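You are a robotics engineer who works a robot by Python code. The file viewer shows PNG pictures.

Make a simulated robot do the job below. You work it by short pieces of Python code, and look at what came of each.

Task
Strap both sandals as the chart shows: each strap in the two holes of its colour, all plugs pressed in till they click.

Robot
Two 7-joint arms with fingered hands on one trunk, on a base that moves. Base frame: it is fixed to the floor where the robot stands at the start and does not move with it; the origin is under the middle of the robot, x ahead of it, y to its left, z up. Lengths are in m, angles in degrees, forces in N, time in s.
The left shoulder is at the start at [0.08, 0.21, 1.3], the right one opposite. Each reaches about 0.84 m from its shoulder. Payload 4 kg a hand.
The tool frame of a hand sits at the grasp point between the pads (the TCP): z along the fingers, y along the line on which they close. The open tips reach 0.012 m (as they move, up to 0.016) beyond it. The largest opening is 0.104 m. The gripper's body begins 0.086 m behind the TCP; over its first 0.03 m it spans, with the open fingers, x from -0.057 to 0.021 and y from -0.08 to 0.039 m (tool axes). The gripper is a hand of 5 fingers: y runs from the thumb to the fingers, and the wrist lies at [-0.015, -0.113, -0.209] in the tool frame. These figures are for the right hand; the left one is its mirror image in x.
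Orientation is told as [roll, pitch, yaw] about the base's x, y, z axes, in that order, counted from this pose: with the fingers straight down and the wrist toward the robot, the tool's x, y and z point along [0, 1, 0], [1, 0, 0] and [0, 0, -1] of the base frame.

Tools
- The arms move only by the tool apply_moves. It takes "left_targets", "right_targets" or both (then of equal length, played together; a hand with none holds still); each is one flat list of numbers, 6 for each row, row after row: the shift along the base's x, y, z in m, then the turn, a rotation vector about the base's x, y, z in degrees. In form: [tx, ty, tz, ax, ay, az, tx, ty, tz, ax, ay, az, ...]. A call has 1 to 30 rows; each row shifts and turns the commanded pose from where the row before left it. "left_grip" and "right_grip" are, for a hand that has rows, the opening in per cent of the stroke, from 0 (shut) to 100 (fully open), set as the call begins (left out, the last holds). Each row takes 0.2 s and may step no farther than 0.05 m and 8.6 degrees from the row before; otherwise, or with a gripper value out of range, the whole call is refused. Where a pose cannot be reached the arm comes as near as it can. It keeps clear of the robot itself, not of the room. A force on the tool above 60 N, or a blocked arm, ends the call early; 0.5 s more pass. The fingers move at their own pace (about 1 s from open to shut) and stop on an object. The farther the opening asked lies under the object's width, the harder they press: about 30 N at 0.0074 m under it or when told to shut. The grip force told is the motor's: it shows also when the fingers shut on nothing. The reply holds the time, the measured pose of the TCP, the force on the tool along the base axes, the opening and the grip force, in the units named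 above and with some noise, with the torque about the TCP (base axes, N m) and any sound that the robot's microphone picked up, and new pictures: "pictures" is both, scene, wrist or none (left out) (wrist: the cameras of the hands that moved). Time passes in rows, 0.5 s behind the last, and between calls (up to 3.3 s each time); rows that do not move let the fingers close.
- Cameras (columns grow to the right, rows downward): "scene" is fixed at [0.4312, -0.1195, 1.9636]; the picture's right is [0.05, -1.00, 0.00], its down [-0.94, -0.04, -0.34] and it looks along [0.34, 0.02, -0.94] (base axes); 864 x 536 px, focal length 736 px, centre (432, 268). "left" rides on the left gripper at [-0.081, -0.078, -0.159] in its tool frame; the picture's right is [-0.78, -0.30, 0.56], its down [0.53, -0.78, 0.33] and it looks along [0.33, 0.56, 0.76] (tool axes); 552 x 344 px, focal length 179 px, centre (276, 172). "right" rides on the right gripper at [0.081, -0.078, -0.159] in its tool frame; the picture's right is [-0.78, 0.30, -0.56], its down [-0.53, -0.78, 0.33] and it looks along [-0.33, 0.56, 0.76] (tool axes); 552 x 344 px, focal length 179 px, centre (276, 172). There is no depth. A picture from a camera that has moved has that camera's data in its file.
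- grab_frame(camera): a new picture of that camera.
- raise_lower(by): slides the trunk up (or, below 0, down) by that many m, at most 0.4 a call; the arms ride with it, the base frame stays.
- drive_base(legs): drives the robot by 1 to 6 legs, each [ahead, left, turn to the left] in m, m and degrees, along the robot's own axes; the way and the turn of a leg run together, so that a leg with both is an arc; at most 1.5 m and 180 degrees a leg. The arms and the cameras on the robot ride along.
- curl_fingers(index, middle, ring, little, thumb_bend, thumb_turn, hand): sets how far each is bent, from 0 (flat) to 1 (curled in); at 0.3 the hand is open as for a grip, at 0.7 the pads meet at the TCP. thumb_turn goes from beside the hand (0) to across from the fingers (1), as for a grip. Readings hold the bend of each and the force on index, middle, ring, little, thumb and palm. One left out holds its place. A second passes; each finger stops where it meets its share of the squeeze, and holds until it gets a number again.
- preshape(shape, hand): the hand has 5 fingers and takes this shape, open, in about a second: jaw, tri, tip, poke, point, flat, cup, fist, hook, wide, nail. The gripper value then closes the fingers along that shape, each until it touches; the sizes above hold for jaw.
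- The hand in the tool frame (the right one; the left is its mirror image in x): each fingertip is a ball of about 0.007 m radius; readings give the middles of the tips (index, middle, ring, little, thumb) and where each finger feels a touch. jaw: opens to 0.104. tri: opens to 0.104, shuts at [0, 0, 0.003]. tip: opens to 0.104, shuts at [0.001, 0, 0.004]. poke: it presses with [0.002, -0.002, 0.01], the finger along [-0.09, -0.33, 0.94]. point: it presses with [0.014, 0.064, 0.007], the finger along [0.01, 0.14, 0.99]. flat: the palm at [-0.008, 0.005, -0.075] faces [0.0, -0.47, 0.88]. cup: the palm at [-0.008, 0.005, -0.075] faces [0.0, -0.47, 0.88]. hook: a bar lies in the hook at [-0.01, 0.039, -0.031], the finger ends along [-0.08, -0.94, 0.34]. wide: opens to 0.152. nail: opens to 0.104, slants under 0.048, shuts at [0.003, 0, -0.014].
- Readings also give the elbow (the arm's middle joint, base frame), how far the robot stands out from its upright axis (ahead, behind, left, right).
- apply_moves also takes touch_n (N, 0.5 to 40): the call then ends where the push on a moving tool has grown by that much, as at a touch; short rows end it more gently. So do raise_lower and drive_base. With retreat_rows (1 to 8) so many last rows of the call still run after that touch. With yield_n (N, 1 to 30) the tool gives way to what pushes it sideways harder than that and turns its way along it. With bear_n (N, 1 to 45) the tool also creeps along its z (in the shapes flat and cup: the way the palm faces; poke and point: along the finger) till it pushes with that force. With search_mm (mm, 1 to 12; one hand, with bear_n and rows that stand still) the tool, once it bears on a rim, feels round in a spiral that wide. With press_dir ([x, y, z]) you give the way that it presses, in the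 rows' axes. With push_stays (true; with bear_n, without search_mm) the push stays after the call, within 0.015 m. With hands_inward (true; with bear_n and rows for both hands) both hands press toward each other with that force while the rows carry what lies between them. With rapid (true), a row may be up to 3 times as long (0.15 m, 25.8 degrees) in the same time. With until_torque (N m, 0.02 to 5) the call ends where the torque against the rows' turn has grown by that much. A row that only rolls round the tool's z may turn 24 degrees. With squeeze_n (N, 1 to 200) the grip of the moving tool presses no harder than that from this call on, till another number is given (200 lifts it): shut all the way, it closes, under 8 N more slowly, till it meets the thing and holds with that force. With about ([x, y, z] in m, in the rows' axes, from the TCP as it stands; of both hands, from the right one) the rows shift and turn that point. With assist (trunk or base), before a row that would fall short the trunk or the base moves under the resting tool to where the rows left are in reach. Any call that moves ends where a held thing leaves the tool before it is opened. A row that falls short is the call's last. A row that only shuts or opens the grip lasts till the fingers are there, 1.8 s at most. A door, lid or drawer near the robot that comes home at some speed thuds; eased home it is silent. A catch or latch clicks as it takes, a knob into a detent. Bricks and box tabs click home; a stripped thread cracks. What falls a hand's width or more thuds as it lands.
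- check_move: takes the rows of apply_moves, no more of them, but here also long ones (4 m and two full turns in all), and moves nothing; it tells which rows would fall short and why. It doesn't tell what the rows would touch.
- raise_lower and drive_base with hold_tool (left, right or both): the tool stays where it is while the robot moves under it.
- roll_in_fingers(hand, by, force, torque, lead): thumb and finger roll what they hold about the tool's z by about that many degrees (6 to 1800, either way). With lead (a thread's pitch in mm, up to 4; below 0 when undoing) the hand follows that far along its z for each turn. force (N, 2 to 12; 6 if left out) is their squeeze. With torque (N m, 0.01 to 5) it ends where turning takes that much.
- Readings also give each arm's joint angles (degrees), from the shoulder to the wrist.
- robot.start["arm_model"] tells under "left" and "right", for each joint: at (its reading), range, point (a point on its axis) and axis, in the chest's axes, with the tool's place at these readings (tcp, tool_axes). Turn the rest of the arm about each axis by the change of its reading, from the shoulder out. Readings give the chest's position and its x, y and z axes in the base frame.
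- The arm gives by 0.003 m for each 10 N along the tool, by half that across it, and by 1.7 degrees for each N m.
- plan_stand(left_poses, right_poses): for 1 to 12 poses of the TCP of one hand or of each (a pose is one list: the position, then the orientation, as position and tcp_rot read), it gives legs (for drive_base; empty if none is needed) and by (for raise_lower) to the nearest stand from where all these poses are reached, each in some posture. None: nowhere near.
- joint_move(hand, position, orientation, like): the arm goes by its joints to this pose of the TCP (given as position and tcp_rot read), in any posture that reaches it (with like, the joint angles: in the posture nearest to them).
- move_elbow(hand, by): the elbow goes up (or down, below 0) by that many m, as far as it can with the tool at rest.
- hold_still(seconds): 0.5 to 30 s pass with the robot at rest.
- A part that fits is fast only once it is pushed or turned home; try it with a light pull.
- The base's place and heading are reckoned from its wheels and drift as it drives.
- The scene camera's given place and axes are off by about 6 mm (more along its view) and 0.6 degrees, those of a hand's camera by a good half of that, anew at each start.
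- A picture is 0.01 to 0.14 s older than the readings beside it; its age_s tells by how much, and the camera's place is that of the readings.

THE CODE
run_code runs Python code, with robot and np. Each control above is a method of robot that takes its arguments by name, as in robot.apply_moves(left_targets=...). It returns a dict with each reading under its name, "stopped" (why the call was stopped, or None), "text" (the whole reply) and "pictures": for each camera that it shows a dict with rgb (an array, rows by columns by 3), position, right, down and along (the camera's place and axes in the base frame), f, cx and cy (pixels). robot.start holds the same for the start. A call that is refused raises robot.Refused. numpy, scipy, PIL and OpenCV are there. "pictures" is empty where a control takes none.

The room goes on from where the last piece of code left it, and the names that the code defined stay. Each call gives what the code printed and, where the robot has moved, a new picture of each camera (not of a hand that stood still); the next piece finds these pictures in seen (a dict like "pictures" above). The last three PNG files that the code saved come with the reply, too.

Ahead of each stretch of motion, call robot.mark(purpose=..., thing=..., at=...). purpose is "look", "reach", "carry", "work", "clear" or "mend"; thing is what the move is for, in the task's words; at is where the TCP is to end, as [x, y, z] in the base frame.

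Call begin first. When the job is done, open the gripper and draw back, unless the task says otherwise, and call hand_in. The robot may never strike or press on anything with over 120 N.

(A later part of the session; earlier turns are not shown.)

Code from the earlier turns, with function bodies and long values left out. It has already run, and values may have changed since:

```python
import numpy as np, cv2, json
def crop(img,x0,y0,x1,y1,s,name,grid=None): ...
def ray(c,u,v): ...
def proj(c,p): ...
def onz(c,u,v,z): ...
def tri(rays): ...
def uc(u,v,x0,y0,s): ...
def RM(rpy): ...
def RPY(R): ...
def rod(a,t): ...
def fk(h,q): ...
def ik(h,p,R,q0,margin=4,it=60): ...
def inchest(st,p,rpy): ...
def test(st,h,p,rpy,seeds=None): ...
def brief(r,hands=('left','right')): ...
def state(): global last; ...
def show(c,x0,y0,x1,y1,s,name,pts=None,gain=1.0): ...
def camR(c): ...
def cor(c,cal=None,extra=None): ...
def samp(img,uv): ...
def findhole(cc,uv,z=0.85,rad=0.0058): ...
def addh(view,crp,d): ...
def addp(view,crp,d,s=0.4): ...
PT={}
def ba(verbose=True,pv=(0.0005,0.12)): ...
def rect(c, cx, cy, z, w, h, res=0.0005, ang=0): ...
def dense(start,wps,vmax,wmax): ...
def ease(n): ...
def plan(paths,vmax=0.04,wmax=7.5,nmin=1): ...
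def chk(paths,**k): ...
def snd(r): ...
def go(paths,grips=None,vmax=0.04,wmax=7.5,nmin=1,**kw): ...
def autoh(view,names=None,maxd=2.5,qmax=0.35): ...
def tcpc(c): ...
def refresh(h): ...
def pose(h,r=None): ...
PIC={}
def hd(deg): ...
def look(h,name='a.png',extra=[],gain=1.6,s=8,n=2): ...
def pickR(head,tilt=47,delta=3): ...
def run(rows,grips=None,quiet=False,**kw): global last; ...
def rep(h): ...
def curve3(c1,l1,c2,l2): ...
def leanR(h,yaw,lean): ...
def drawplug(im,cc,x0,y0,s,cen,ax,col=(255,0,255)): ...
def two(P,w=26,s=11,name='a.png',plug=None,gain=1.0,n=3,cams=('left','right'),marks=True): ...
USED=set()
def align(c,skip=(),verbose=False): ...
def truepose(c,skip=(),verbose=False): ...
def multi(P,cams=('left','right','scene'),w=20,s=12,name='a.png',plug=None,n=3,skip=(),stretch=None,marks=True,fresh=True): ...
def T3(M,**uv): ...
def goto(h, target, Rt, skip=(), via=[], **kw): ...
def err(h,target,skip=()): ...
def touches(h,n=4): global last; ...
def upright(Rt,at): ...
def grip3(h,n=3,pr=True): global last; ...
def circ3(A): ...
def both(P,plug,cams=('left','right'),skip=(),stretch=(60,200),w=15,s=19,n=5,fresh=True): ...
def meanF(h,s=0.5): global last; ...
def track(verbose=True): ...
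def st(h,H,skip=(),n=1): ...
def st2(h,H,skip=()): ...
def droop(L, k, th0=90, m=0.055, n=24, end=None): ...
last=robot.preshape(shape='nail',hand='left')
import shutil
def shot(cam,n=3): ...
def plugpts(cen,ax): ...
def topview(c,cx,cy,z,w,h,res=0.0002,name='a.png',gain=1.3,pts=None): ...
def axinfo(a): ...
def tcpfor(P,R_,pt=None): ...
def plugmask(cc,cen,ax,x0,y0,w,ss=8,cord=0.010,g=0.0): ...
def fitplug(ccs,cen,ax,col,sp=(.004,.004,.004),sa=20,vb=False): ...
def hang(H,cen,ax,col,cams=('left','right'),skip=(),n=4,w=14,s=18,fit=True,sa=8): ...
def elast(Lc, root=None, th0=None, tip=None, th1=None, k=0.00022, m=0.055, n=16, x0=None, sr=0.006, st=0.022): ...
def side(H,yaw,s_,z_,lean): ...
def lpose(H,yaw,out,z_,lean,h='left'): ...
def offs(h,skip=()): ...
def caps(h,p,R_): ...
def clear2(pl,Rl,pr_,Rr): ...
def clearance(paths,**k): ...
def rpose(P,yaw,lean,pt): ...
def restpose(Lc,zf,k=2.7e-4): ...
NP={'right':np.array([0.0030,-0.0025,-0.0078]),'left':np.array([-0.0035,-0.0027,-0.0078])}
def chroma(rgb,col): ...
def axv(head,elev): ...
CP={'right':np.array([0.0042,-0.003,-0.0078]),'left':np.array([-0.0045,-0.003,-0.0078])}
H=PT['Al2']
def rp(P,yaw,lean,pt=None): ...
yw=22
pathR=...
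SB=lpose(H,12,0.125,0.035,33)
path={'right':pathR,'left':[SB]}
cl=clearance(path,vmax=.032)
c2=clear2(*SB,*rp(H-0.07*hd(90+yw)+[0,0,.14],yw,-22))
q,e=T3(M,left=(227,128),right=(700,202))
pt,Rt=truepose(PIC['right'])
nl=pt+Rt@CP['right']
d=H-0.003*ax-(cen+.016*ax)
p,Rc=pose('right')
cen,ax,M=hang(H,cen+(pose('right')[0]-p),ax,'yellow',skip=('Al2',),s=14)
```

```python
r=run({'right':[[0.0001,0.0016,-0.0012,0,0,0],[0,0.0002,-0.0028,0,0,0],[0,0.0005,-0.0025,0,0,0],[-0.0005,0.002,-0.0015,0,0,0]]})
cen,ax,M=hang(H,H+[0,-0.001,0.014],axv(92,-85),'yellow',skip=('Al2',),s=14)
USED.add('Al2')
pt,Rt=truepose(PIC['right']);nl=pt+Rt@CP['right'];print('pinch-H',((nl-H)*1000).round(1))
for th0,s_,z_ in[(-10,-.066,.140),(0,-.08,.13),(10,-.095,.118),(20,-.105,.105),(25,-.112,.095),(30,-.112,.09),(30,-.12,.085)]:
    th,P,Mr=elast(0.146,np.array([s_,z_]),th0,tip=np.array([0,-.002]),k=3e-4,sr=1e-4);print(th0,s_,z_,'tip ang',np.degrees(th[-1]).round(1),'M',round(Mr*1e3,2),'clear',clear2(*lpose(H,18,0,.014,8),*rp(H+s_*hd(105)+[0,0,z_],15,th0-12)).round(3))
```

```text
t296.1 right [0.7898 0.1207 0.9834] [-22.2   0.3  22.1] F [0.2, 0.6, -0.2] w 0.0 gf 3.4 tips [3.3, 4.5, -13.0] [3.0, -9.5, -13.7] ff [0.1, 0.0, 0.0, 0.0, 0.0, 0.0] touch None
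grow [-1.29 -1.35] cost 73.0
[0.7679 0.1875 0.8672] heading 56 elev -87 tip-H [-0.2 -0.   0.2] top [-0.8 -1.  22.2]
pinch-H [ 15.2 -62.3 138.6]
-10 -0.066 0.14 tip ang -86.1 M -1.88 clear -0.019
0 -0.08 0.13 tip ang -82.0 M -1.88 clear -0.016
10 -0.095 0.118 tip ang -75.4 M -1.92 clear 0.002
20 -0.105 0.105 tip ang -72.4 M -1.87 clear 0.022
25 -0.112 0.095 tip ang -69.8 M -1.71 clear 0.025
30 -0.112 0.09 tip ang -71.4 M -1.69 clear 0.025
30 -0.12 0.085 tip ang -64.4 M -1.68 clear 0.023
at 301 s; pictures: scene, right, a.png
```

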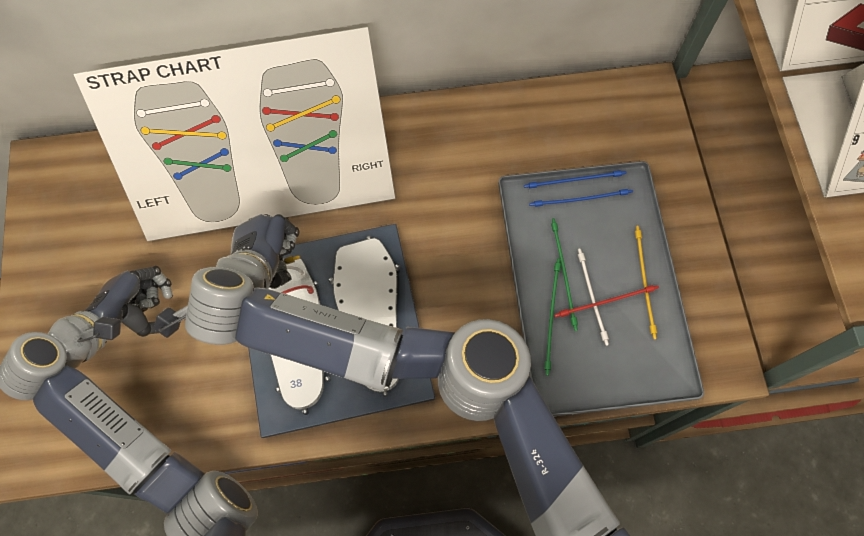

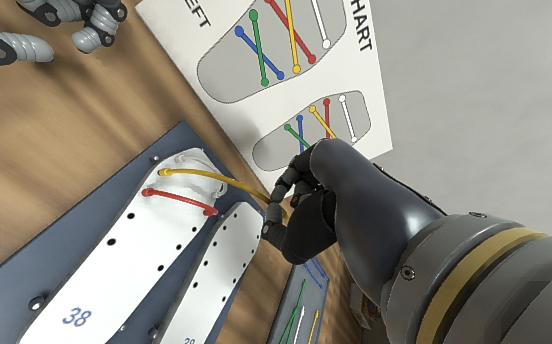

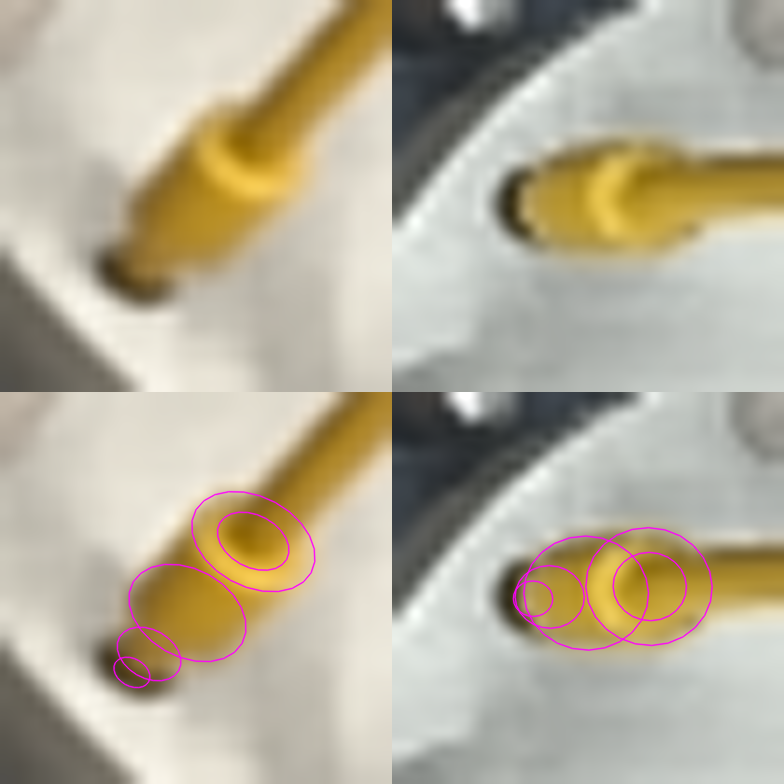

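```python
def tipforce(th,P,Lc,k,m=0.055,n=16):
    ds=Lc/n;l=np.r_[ds/2,[ds]*(n-1),ds/2];A=[];b=[]
    C=np.vstack([(P[1:n+1]+P[2:n+2])/2,P[n+1]+0.009*np.array([np.cos(th[-1]),np.sin(th[-1])])]);W=np.r_[[ds]*n,m]
    for i in range(n+1):
        j=P[i+1];r=P[-1]-j;A.append([-r[1],r[0]]);b.append(k*(th[i+1]-th[i])/l[i]+((C[i:,0]-j[0])*W[i:]).sum())
    return np.linalg.lstsq(np.array(A),np.array(b),rcond=None)[0]*0.28
th,P,Mr=elast(0.137,np.array([-.099,.09]),10,tip=np.array([0,-.002]),k=3e-4);print('red case',np.degrees(th[-1]).round(1),tipforce(th,P,.137,3e-4).round(3))
for s_,z_,ln in[(-.064,.1386,-22),(-.075,.125,-5),(-.085,.112,8),(-.09,.105,15),(-.095,.10,15),(-.095,.09,15),(-.10,.09,10),(-.10,.08,15),(-.09,.10,22),(-.085,.11,25),(-.08,.115,25)]:
    th,P,Mr=elast(0.146,np.array([s_,z_]),ln+12,tip=np.array([0,0.]),k=3e-4,sr=1e-4);print(s_,z_,ln,'tip ang',np.degrees(th[-1]).round(1),'M',round(Mr*1e3,2),'F',tipforce(th,P,.146,3e-4).round(3),'clear',clear2(*lpose(H,18,0,.014,8),*rp(H+s_*hd(104)+[0,0,z_],18,ln)).round(3))
```

```text
red case -89.5 [-0.027  0.061]
-0.064 0.1386 -22 tip ang -93.1 M -1.48 F [-0.01   0.043] clear -0.025
-0.075 0.125 -5 tip ang -92.6 M -1.67 F [-0.012  0.043] clear -0.008
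-0.085 0.112 8 tip ang -90.1 M -1.73 F [-0.015  0.043] clear 0.01
-0.09 0.105 15 tip ang -87.8 M -1.79 F [-0.017  0.041] clear 0.021
-0.095 0.1 15 tip ang -86.3 M -1.57 F [-0.019  0.045] clear 0.024
-0.095 0.09 15 tip ang -92.2 M -1.04 F [-0.023  0.053] clear 0.021
-0.1 0.09 10 tip ang -89.0 M -0.84 F [-0.025  0.055] clear 0.018
-0.1 0.08 15 tip ang -91.8 M -0.65 F [-0.027  0.056] clear 0.011
-0.09 0.1 22 tip ang -88.5 M -1.91 F [-0.017  0.039] clear 0.029
-0.085 0.11 25 tip ang -85.1 M -2.73 F [-0.011  0.023] clear 0.028
-0.08 0.115 25 tip ang -85.8 M -3.07 F [-0.009  0.016] clear 0.023
at 301 s; pictures: none, as the robot has not moved
```

```python
def addo(L,o): return [(p_+o,R_) for p_,R_ in L]
def lp(H,yaw,out,z_,lean):
    R_=leanR('left',yaw,lean);return (tcpfor(H+out*hd(yaw+90)+[0,0,z_],R_,NP['left']),R_)
oR=offs('right');oL=offs('left');print(oR*1000,oL*1000)
path={'right':addo([rp(H-.075*hd(104)+[0,0,.126],20,-5),rp(H-.085*hd(104)+[0,0,.112],19,8),rp(H-.092*hd(104)+[0,0,.101],18,16)],oR),'left':addo([lp(H,15,.085,.036,26),lp(H,18,.024,.029,11)],oL)}
cl=clearance(path,vmax=0.016,wmax=5);print(cl)
robot.mark(purpose='reach',thing='yellow strap plug in left sandal, outer hole 2',at=lp(H,18,0,.025,8)[0].tolist())
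if cl.min()>0.012:
    r=go(path,vmax=0.016,wmax=5)
    cen,ax,M=hang(H,H+[0,0,0.016],np.array([0,0,-1.]),'yellow',s=14)
```

```text
[ 0.9588 -0.2599 -0.6986] [-0.0001  0.8359  0.2992]
[0.042 0.039 0.034 0.03  0.027 0.025 0.024 0.023 0.022 0.022]
t303.9 right [0.7946 0.0978 0.9444] [16.2 -0.2 17.7] F [0.1, -0.6, 0.2] w 0.0 gf 3.4 tips [3.3, 4.5, -13.0] [3.0, -9.5, -13.7] ff [0.1, 0.0, 0.0, 0.0, 0.0, 0.0] touch None
t303.9 left [0.762  0.2125 0.8736] [-10.6   0.1  17.9] F [-0.1, 0.5, 0.6] w 0.0163 gf 0.1 tips [-2.8, 14.9, -13.7] [-2.8, -16.7, -15.2] ff [0.1, 0.0, 0.1, 0.0, 0.0, 0.1] touch None
grow [-1.46 -1.88] cost 107.0
[0.7684 0.1865 0.8672] heading 123 elev -83 tip-H [-1.1 -0.2  0.3] top [ 0.3 -2.4 22.2]
at 304 s; pictures: scene, right, left, a.png
```

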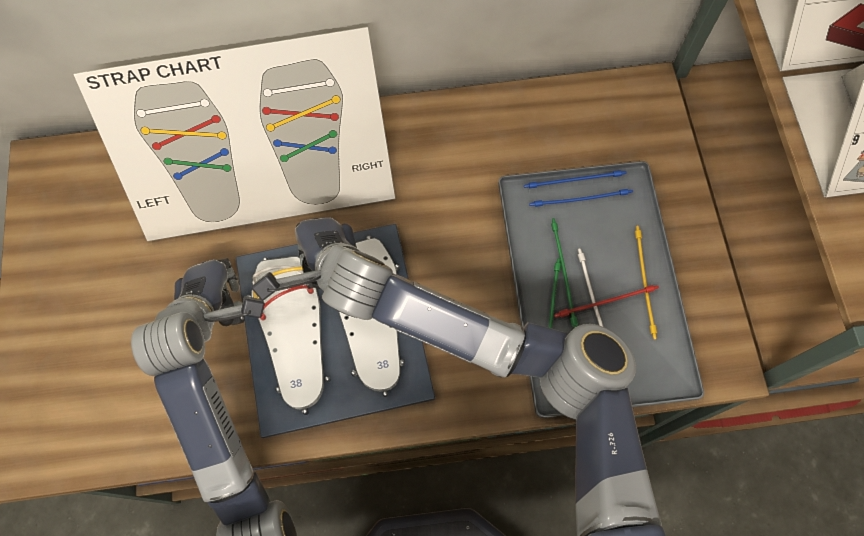

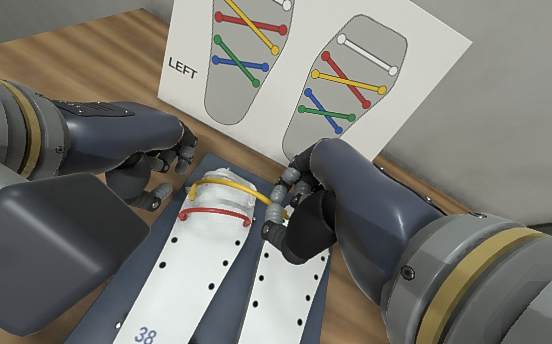

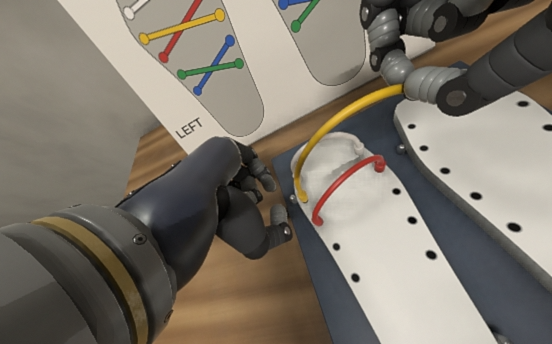

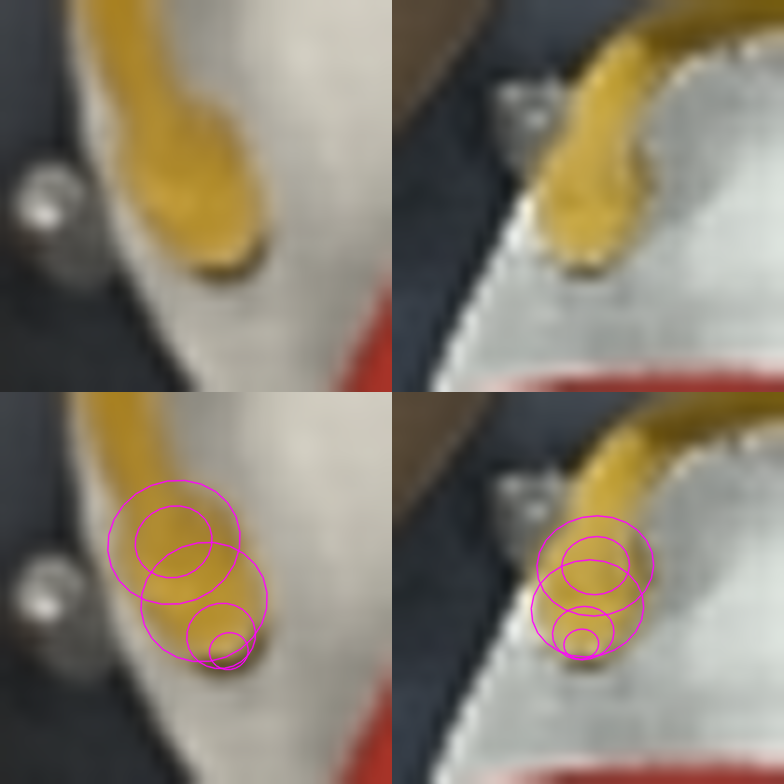

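```python
def cpe(h,H):
    pt,Rt=truepose(PIC[h]);ft=np.array(last[h+'_fingertips']);c_=CP[h].copy()
    if ft[0,1]-ft[4,1]<0.02:c_[1]=(ft[0,1]+ft[4,1])/2
    return pt+Rt@c_-H
def cage(h,H,top,ax,yaw,lean,gap=0.0035,out=0.008):
    o=offs(h);R_=leanR(h,yaw,lean);tg=top-gap*ax;od=hd(yaw+(90 if h=='left' else -90))
    go({h:[(tcpfor(tg+out*od+[0,0,.001],R_,CP[h])+o,R_),(tcpfor(tg,R_,CP[h])+o,R_)]},vmax=0.01,quiet=True)
    print('open: cord point-H',(cpe(h,H)*1000).round(1),'wanted',((tg-H)*1000).round(1),last[h+'_contact_force'])
    run({h:[[0]*6]*3},grips={h:0},squeeze_n=3);print('shut: cord point-H',(cpe(h,H)*1000).round(1))
def press(h,H,yaw,F=18,n=7,centre=True):
    if centre:
        e=cpe(h,H);d=-e-0.0008*hd(yaw);d[2]=-0.0005
        if np.linalg.norm(d[:2])>0.0008: run({h:[np.r_[d,0,0,0]]},quiet=True)
    r=run({h:[[0]*6]*n},bear_n=F,press_dir=[0,0,-1]);print('cord point-H',(cpe(h,H)*1000).round(1),'F',last[h+'_contact_force']);return r
cage('left',H,cen-.006*ax,ax,18,8)
cen,ax,M=hang(H,cen,ax,'yellow',s=14,fit=False)
```

```text
open: cord point-H [ 0.1 -3.4 25.7] wanted [ 0.5 -2.7 25.7] [-0.2, -0.2, -0.1]
t306.5 left [0.7702 0.1887 0.8695] [-8.4  0.3 17.8] F [0.14, 0.65, 0.69] w 0.0 gf 3.2 tips [-4.5, 6.1, -13.0] [-4.2, -10.4, -14.3] ff [0.0, 0.0, 0.0, 0.0, 0.0, 0.0] touch None
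shut: cord point-H [ 1.  -3.2 26.1]
[0.7684 0.1865 0.8672] heading 123 elev -83 tip-H [-1.1 -0.2  0.3] top [ 0.3 -2.4 22.2]
at 307 s; pictures: scene, left, a.png
```

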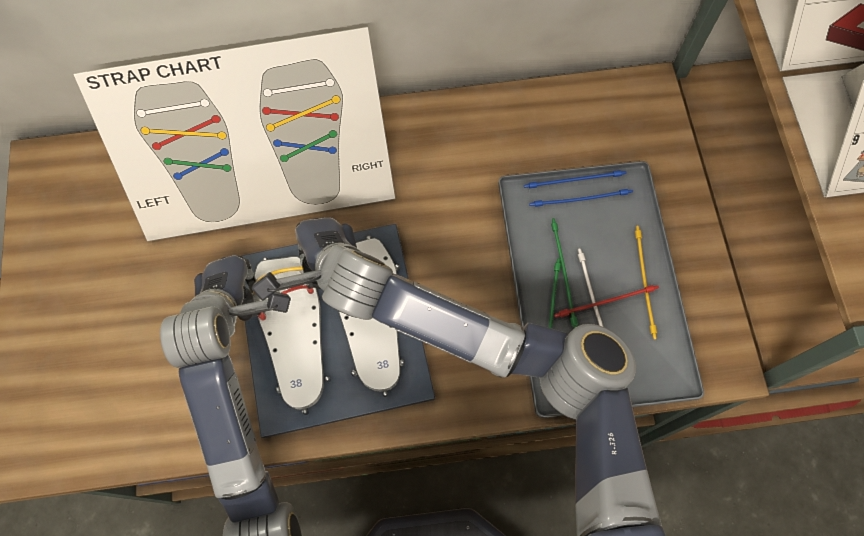

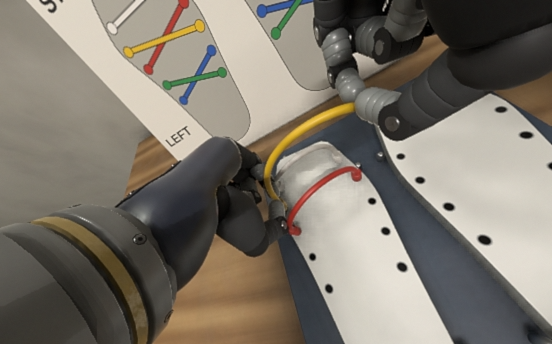

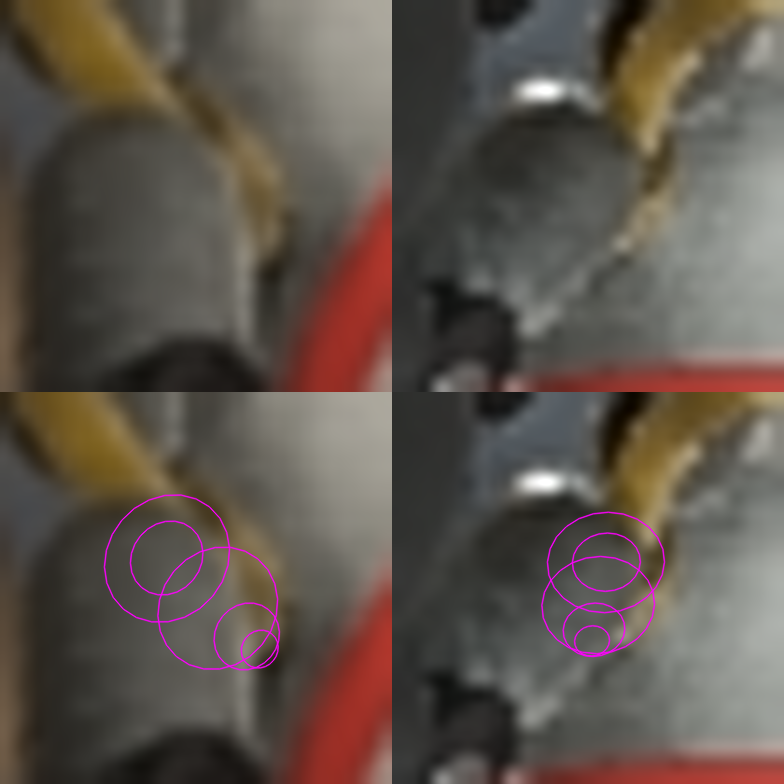

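```python
robot.mark(purpose='work',thing='yellow strap plug, left sandal outer hole 2 (press till it clicks)',at=lp(H,18,0,.013,8)[0].tolist())
r=run({'left':[[-0.0016,0.0035,-0.0006,0,0,0]]},quiet=True);print((cpe('left',H)*1000).round(1))
r=press('left',H,18,centre=False,n=8)
cen,ax,M=hang(H,H+[0,0,.006],np.array([0,0,-1.]),'yellow',s=14,fit=False)
```

```text
[-0.4  1.  25.8]
t308.9 left [0.7713 0.1936 0.8558] [-8.4 -0.5 18. ] F [-0.55, 0.73, 9.76] w 0.0036 gf 3.1 tips [-3.9, 6.0, -13.6] [-3.5, -10.0, -15.5] ff [0.0, 0.0, 0.1, 0.1, 1.8, 0.0] touch [None, None, None, None, [-0.6, -5.4, -9.0]]
   >>  {'heard': 'snap'}
cord point-H [ 0.8  1.6 13.5] F [-2.3, 1.3, 11.9]
[0.7685 0.1882 0.857 ] heading 0 elev -90 tip-H [  0.   0. -10.] top [ 0.  0. 12.]
at 310 s; pictures: scene, left, a.png
```

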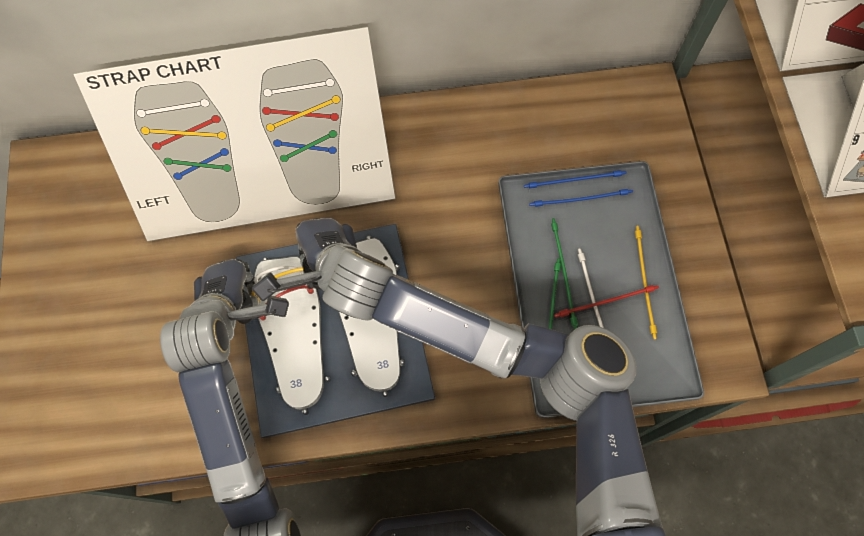

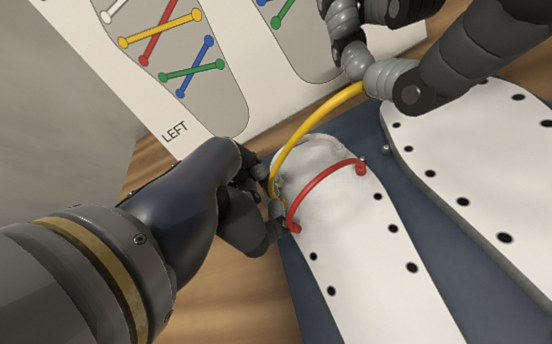

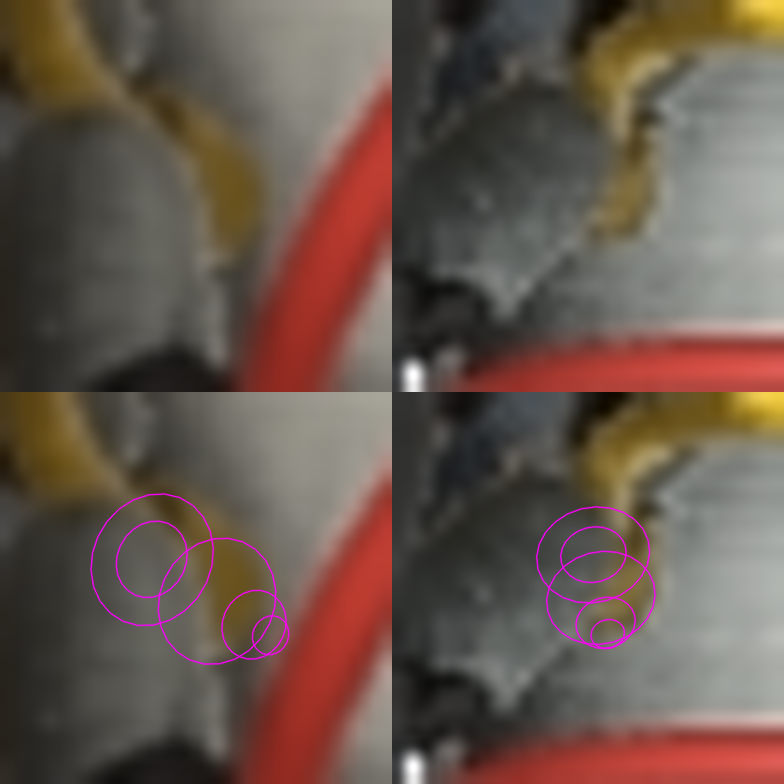

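```python
def release(h,H,yaw,via,up=0.014,grip=16,other=None,vmax=0.02):
    robot.mark(purpose='work',thing='strap plug (light pull check)',at=(pose(h)[0]+[0,0,.004]).tolist())
    run({h:[[0,0,up*.45,0,0,0]]*2+[[0,0,up*.1,0,0,0]]},quiet=True);print('pull: cord point-H',(cpe(h,H)*1000).round(1),'F',last[h+'_contact_force'])
    p,Rc=pose(h);od=hd(yaw+(90 if h=='left' else -90))
    return [(p+0.004*od+[0,0,0.002],Rc),(p+0.024*od+[0,0,0.016],Rc)]+via
SB=lp(PT['Al5'],33,0.105,0.035,30)
pl=release('left',H,18,[SB],up=0.012)
robot.mark(purpose='clear',thing='yellow strap plug',at=SB[0].tolist())
print(clearance({'left':pl}))
r=go({'left':pl},grips={'left':16},vmax=0.025)
track();H=PT['Al2'];H2=PT['Ar3']
oR=offs('right');u=hd(70)
path={'right':addo([rp(H2+[.006,.002,.09],-3,28),rp(H2+0.018*u+[0,0,.055],-18,40),rp(H2+0.017*u+[0,0,.030],-20,42)],oR)}
chk(path)
```

```text
pull: cord point-H [-1.   0.6 17. ] F [-0.2, 0.3, 0.1]
[0.026 0.023 0.024 0.039 0.065 0.101 0.124]
t312.9 left [0.6382 0.2411 0.8798] [-30.   0.  33.] F [0.8, 0.5, 0.6] w 0.0154 gf 0.0 tips [-2.6, 15.5, -12.4] [-3.6, -15.3, -14.6] ff [0.0, 0.0, 0.0, 0.1, 0.0, 0.0] touch None
A 5 holes; shift [-0.6  2.2] turn -0.08; B 2 holes; shift [ 0. -0.] turn -0.02; 
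right 8 rows; model err 0.0 q end [ -9.  43. -57.  75.  -8. -67. 114.] elbow [ 0.54 -0.27  0.95]
every row is in reach
right fingertips at the last pose, as now bent (base frame): [[0.776, 0.112, 0.883], [0.755, 0.079, 0.905], [0.747, 0.065, 0.9], [0.742, 0.054, 0.897], [0.761, 0.115, 0.884]]
at 313 s; pictures: scene, left
```

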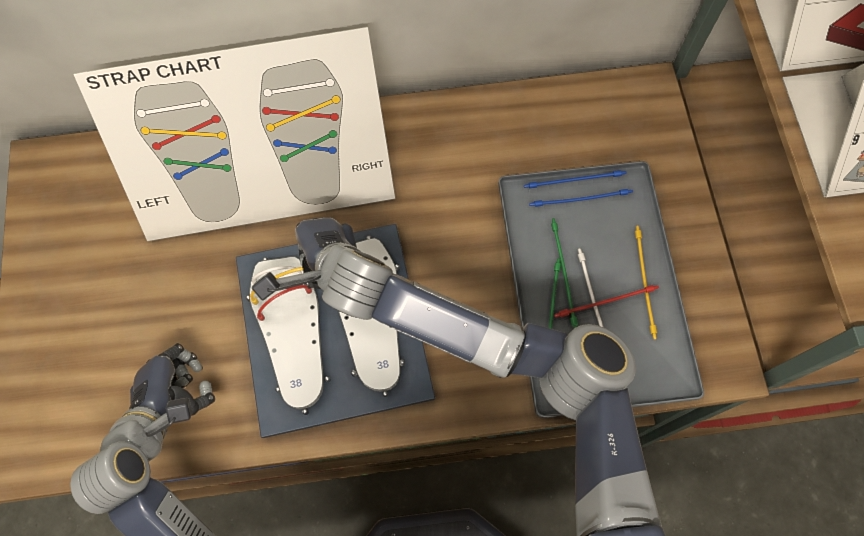

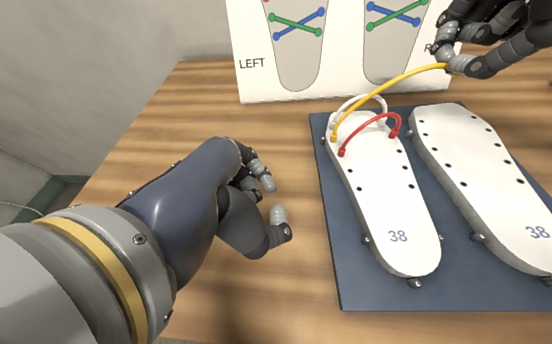

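```python
robot.mark(purpose='carry',thing='yellow strap second plug to left sandal inner hole 3',at=path['right'][-1][0].tolist())
r=go(path,vmax=0.014,wmax=6)
pt,Rt=truepose(PIC['right'],('Ar3',));nl=pt+Rt@CP['right'];print('nail-H',((nl-H2)*1000).round(1))
ax=axv(-110,-50)
M=both(nl+.012*ax,(nl+.011*ax,ax),cams=('left','right','scene'),stretch=None,w=20,s=10,n=6,skip=('Ar3',))
```

```text
t315.4 right [0.7743 0.1176 0.8728] [ 41.9  -0.3 -19.9] F [0.6, -1.0, 0.5] w 0.0 gf 3.3 tips [3.3, 4.5, -13.0] [2.5, -10.4, -14.8] ff [0.1, 0.0, 0.1, 0.1, 0.0, 0.0] touch None
nail-H [ 6.2 15.8 29.8]
at 315 s; pictures: scene, right, a.png
```

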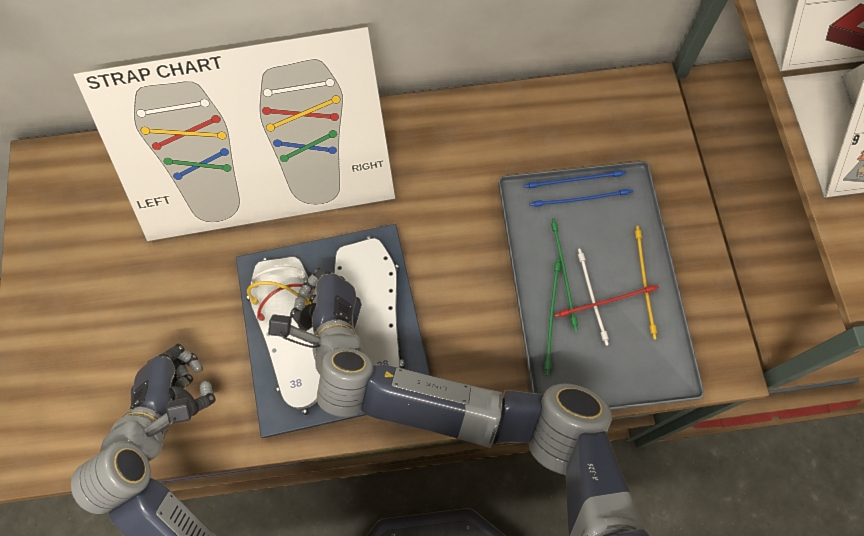

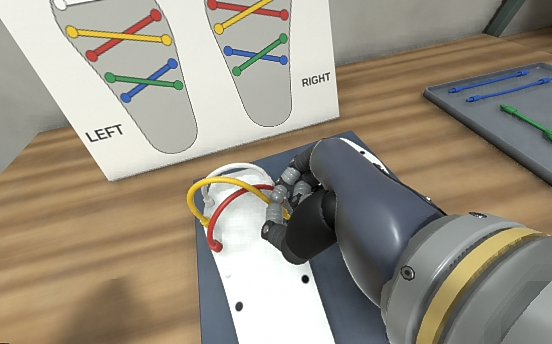

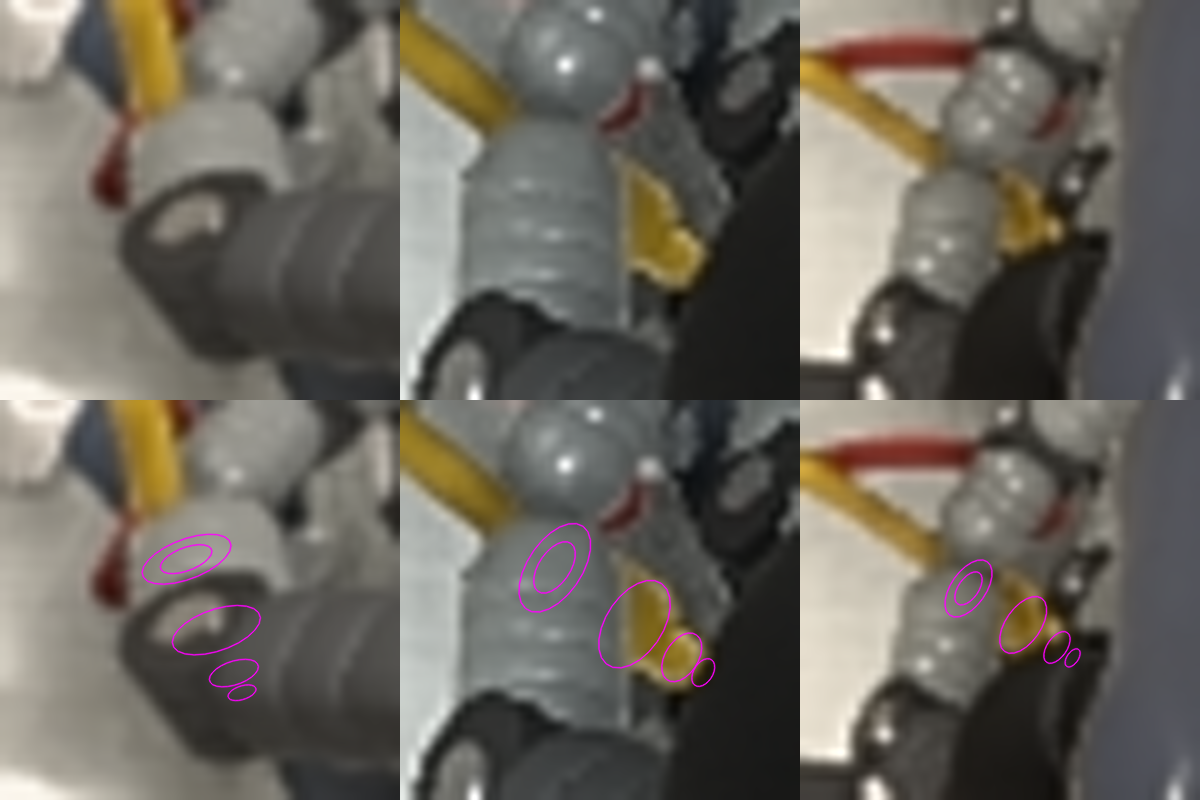

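```python
oR=offs('right',('Ar3',))
r=go({'right':addo([rp(H2+0.015*u+[0,0,.0265],-20,48)],oR)},vmax=0.006,wmax=4)
r=run({'right':[[0,0,-0.0015,0,0,0]]*5},touch_n=1.5)
pt,Rt=truepose(PIC['right'],('Ar3',));nl=pt+Rt@CP['right'];print('nail-H',((nl-H2)*1000).round(1))
ax=axv(-110,-59)
M=both(nl+.014*ax,(nl+.011*ax,ax),cams=('right','scene'),stretch=None,w=16,s=14,n=6,skip=('Ar3',))
for h in('right','scene'):
    cc=M[h];x0,y0,s=cc['crop'];print(h,'hole',((proj(cc,H2)-[x0,y0])*s+[cc['off'],0]).round())
```

```text
t316.7 right [0.7727 0.1177 0.8693] [ 48.    0.3 -19.9] F [-0.6, -0.9, -0.4] w 0.0 gf 3.2 tips [3.3, 4.5, -13.0] [2.5, -10.4, -14.8] ff [0.0, 0.1, 0.1, 0.1, 0.1, 0.1] touch None
t318.0 right [0.7735 0.1188 0.8674] [ 47.9   0.3 -20. ] F [-0.5, -0.3, 0.6] w 0.0 gf 2.6 tips [3.3, 4.5, -13.0] [2.8, -10.1, -14.5] ff [0.0, 0.0, 0.1, 0.0, 0.1, 0.0] touch None
   >> stopped in row 4 (right hand): the force on the tool changed by as much as was asked; the commanded pose now l {}
nail-H [ 4.8 15.3 24.3]
right hole [379. 320.]
scene hole [776. 285.]
at 318 s; pictures: scene, right, a.png
```

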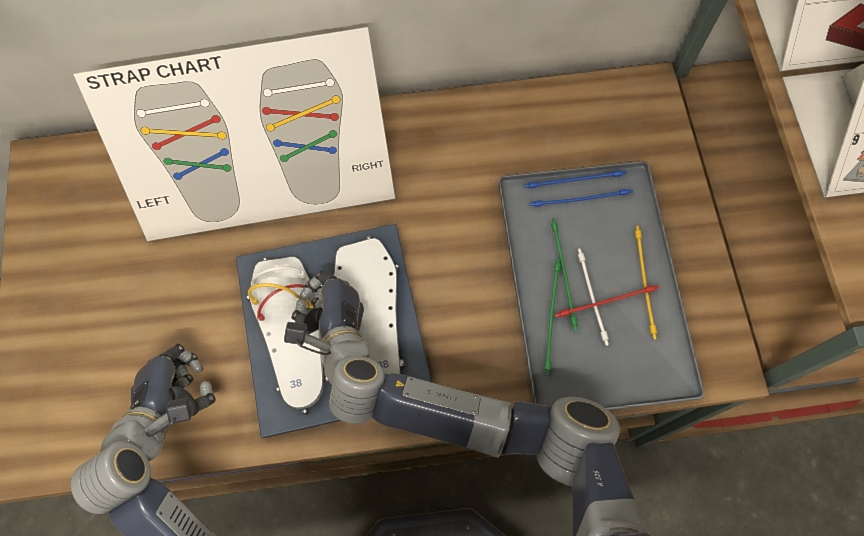

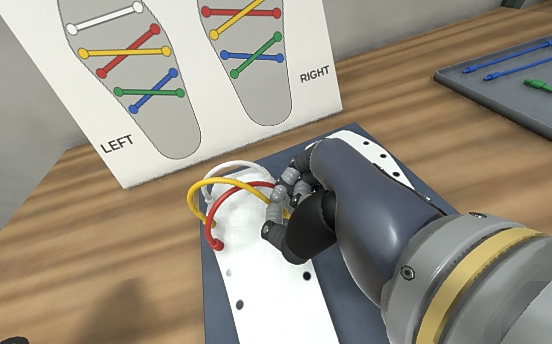

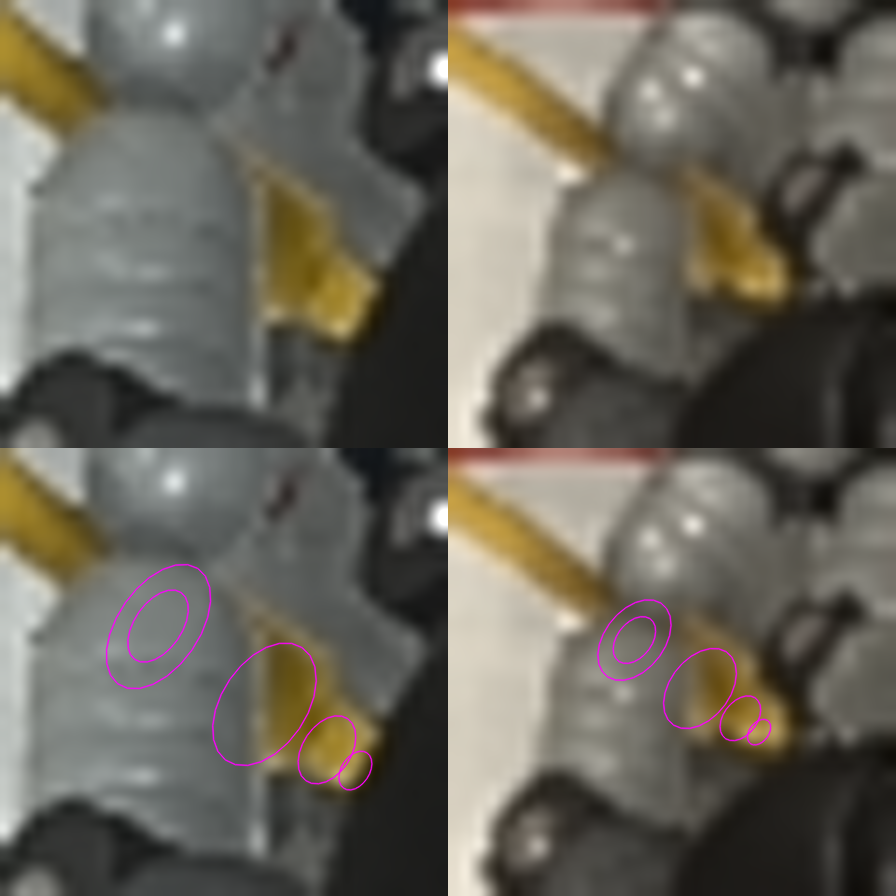

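```python
oR=offs('right',('Ar3',));C=H2+0.001*u+[0,0,.0024];v=nl-C;Lr=np.linalg.norm(v);a0=np.degrees(np.arcsin(v[2]/Lr));print(Lr,a0)
hv=np.r_[v[:2],0];hv/=np.linalg.norm(hv)
W=[]
for i,a in enumerate(np.linspace(a0,90,5)[1:]):
    L_=Lr-[.0016,.0022,.0026,.003][i];W.append(rp(C-hv*0.001*(i+1)/4+L_*(np.cos(np.radians(a))*hv+[0,0,np.sin(np.radians(a))]),-20,48-2*i))
robot.mark(purpose='work',thing='yellow strap plug, left sandal inner hole 3 (stand it up and press)',at=rp(H2+[0,0,.013],-10,4)[0].tolist())
r=go({'right':addo(W,oR)},vmax=0.004,wmax=4)
pt,Rt=truepose(PIC['right'],('Ar3',));nl=pt+Rt@CP['right'];print('nail-H',((nl-H2)*1000).round(1))
ax=np.array([0,0,-1.])
M=both(H2+[0,0,.014],(H2+[0,0,.016],ax),cams=('left','right','scene'),stretch=None,w=16,s=12,n=6,skip=('Ar3',))
```

```text
0.02660500425162011 55.436975726122725
t319.4 right [0.768  0.102  0.8691] [ 42.2   0.1 -19.9] F [0.8, 0.2, 2.4] w 0.0 gf 3.3 tips [3.3, 4.5, -13.0] [2.8, -10.1, -14.5] ff [0.0, 0.0, 0.0, 0.1, 0.1, 0.0] touch None
nail-H [ 0.7 -0.  26.8]
at 319 s; pictures: scene, right, a.png
```

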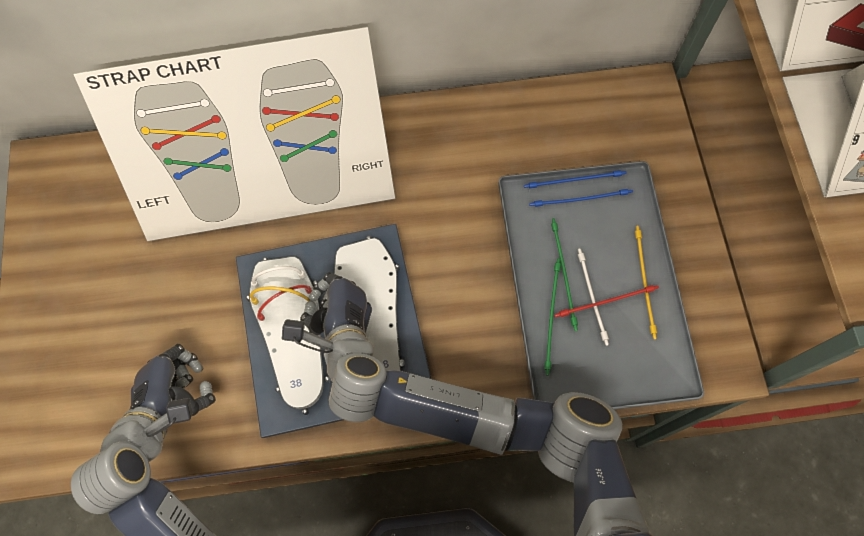

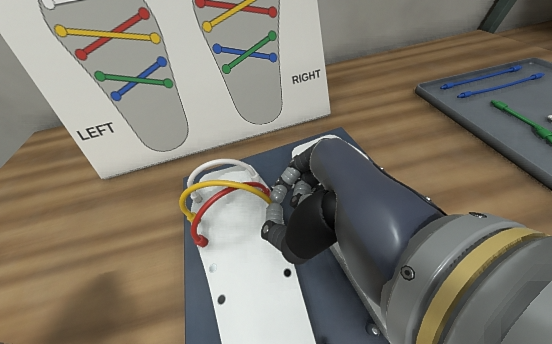

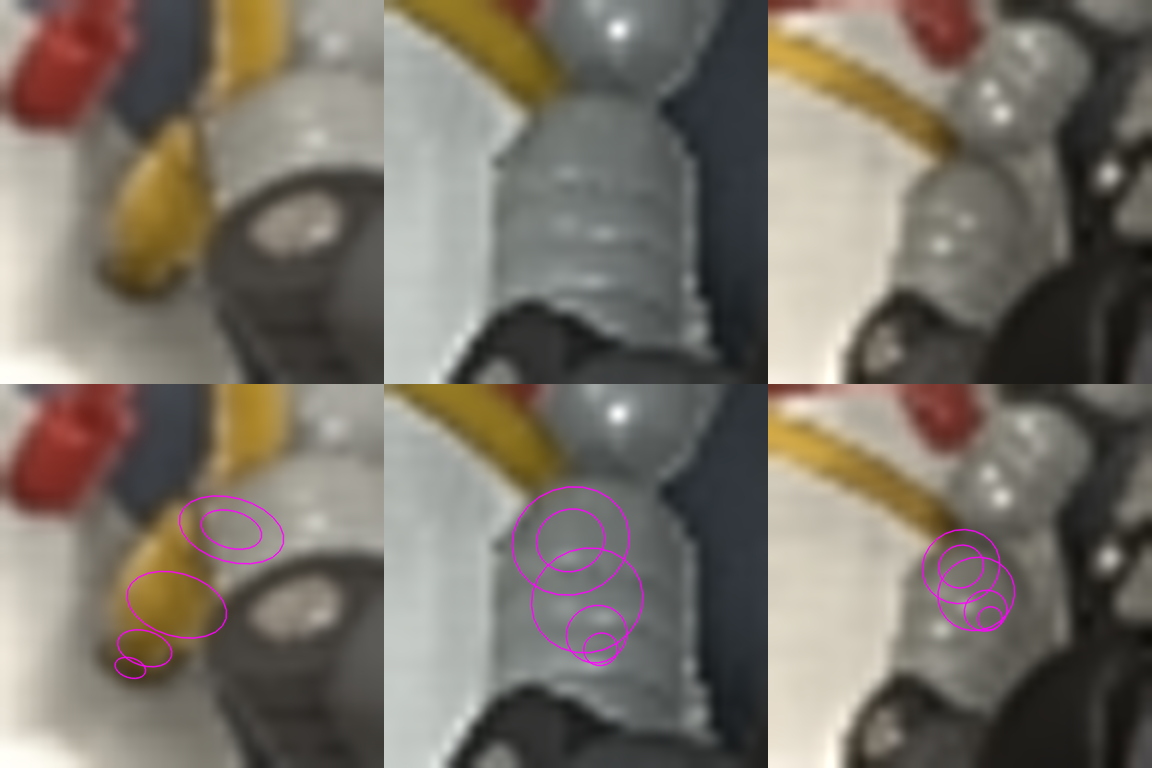

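```python
oR=offs('right',('Ar3',))
r=go({'right':addo([rp(H2-0.0008*u+[0,0,.0262],-17,25),rp(H2-0.001*u-0.0005*hd(-12)+[0,0,.0255],-13,6)],oR)},vmax=0.004,wmax=6)
print('cord point-H',(cpe('right',H2)*1000).round(1))
M=both(H2+[0,0,.014],(H2+[0,0,.015],ax),cams=('left','right'),stretch=None,w=14,s=15,n=6,skip=('Ar3',))
```

```text
t321.4 right [0.7639 0.0968 0.8698] [  6.   -0.1 -12.8] F [-0.2, 0.7, 1.4] w 0.0 gf 3.2 tips [4.4, 4.0, -12.7] [2.2, -9.8, -15.1] ff [0.1, 0.1, 0.1, 0.0, 0.0, 0.1] touch None
cord point-H [-2.2  1.  26.6]
at 322 s; pictures: scene, right, a.png
```

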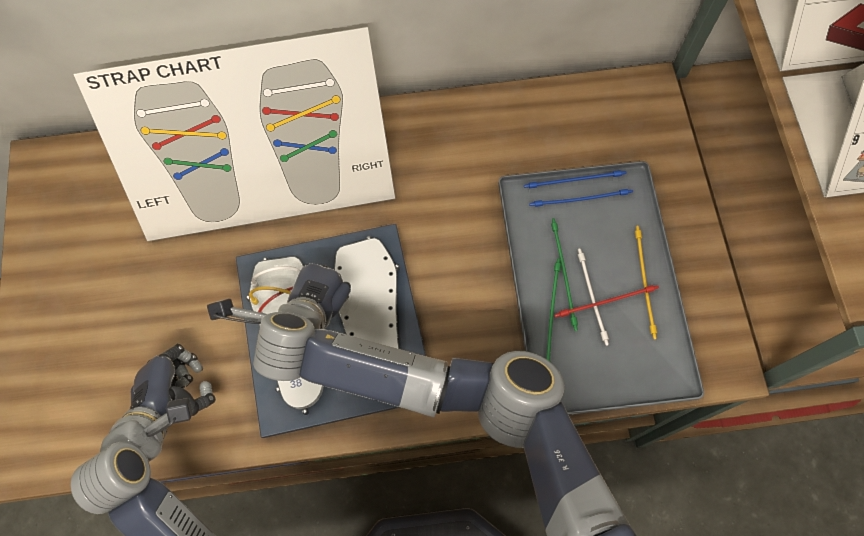

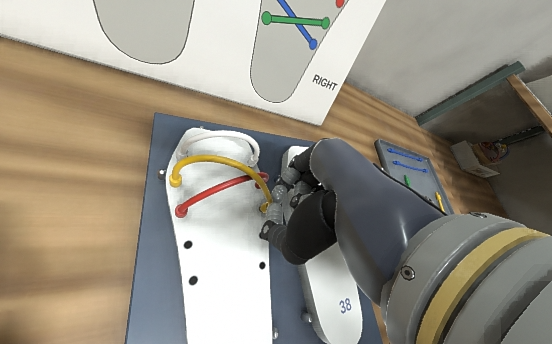

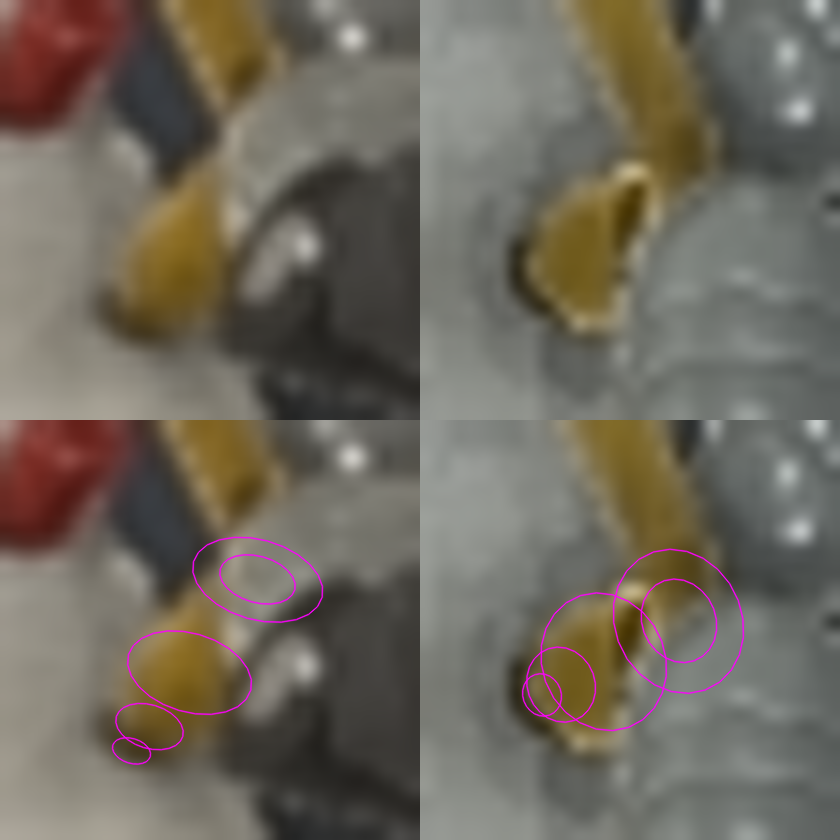

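```python
USED.add('Ar3')
r=run({'right':[[0.0013,-0.0012,-0.001,0,0,0]]},quiet=True);print((cpe('right',H2)*1000).round(1))
r=press('right',H2,-13,centre=False,n=8)
M=both(H2+[0,0,.008],(H2+[0,0,.006],ax),cams=('left','right'),stretch=None,w=14,s=13,n=4)
```

```text
[-0.1  0.2 25.3]
t323.9 right [0.7671 0.0967 0.8572] [  6.6  -0.4 -12.8] F [-0.13, 0.93, 10.57] w 0.001 gf 3.7 tips [4.1, 3.7, -13.6] [3.0, -9.4, -17.6] ff [0.1, 0.0, 0.0, 0.0, 0.0, 0.1] touch None
   >>  {'heard': 'snap'}
cord point-H [ 0.8  0.6 14.7] F [-1.1, 0.2, 15.1]
at 324 s; pictures: scene, right, a.png
```

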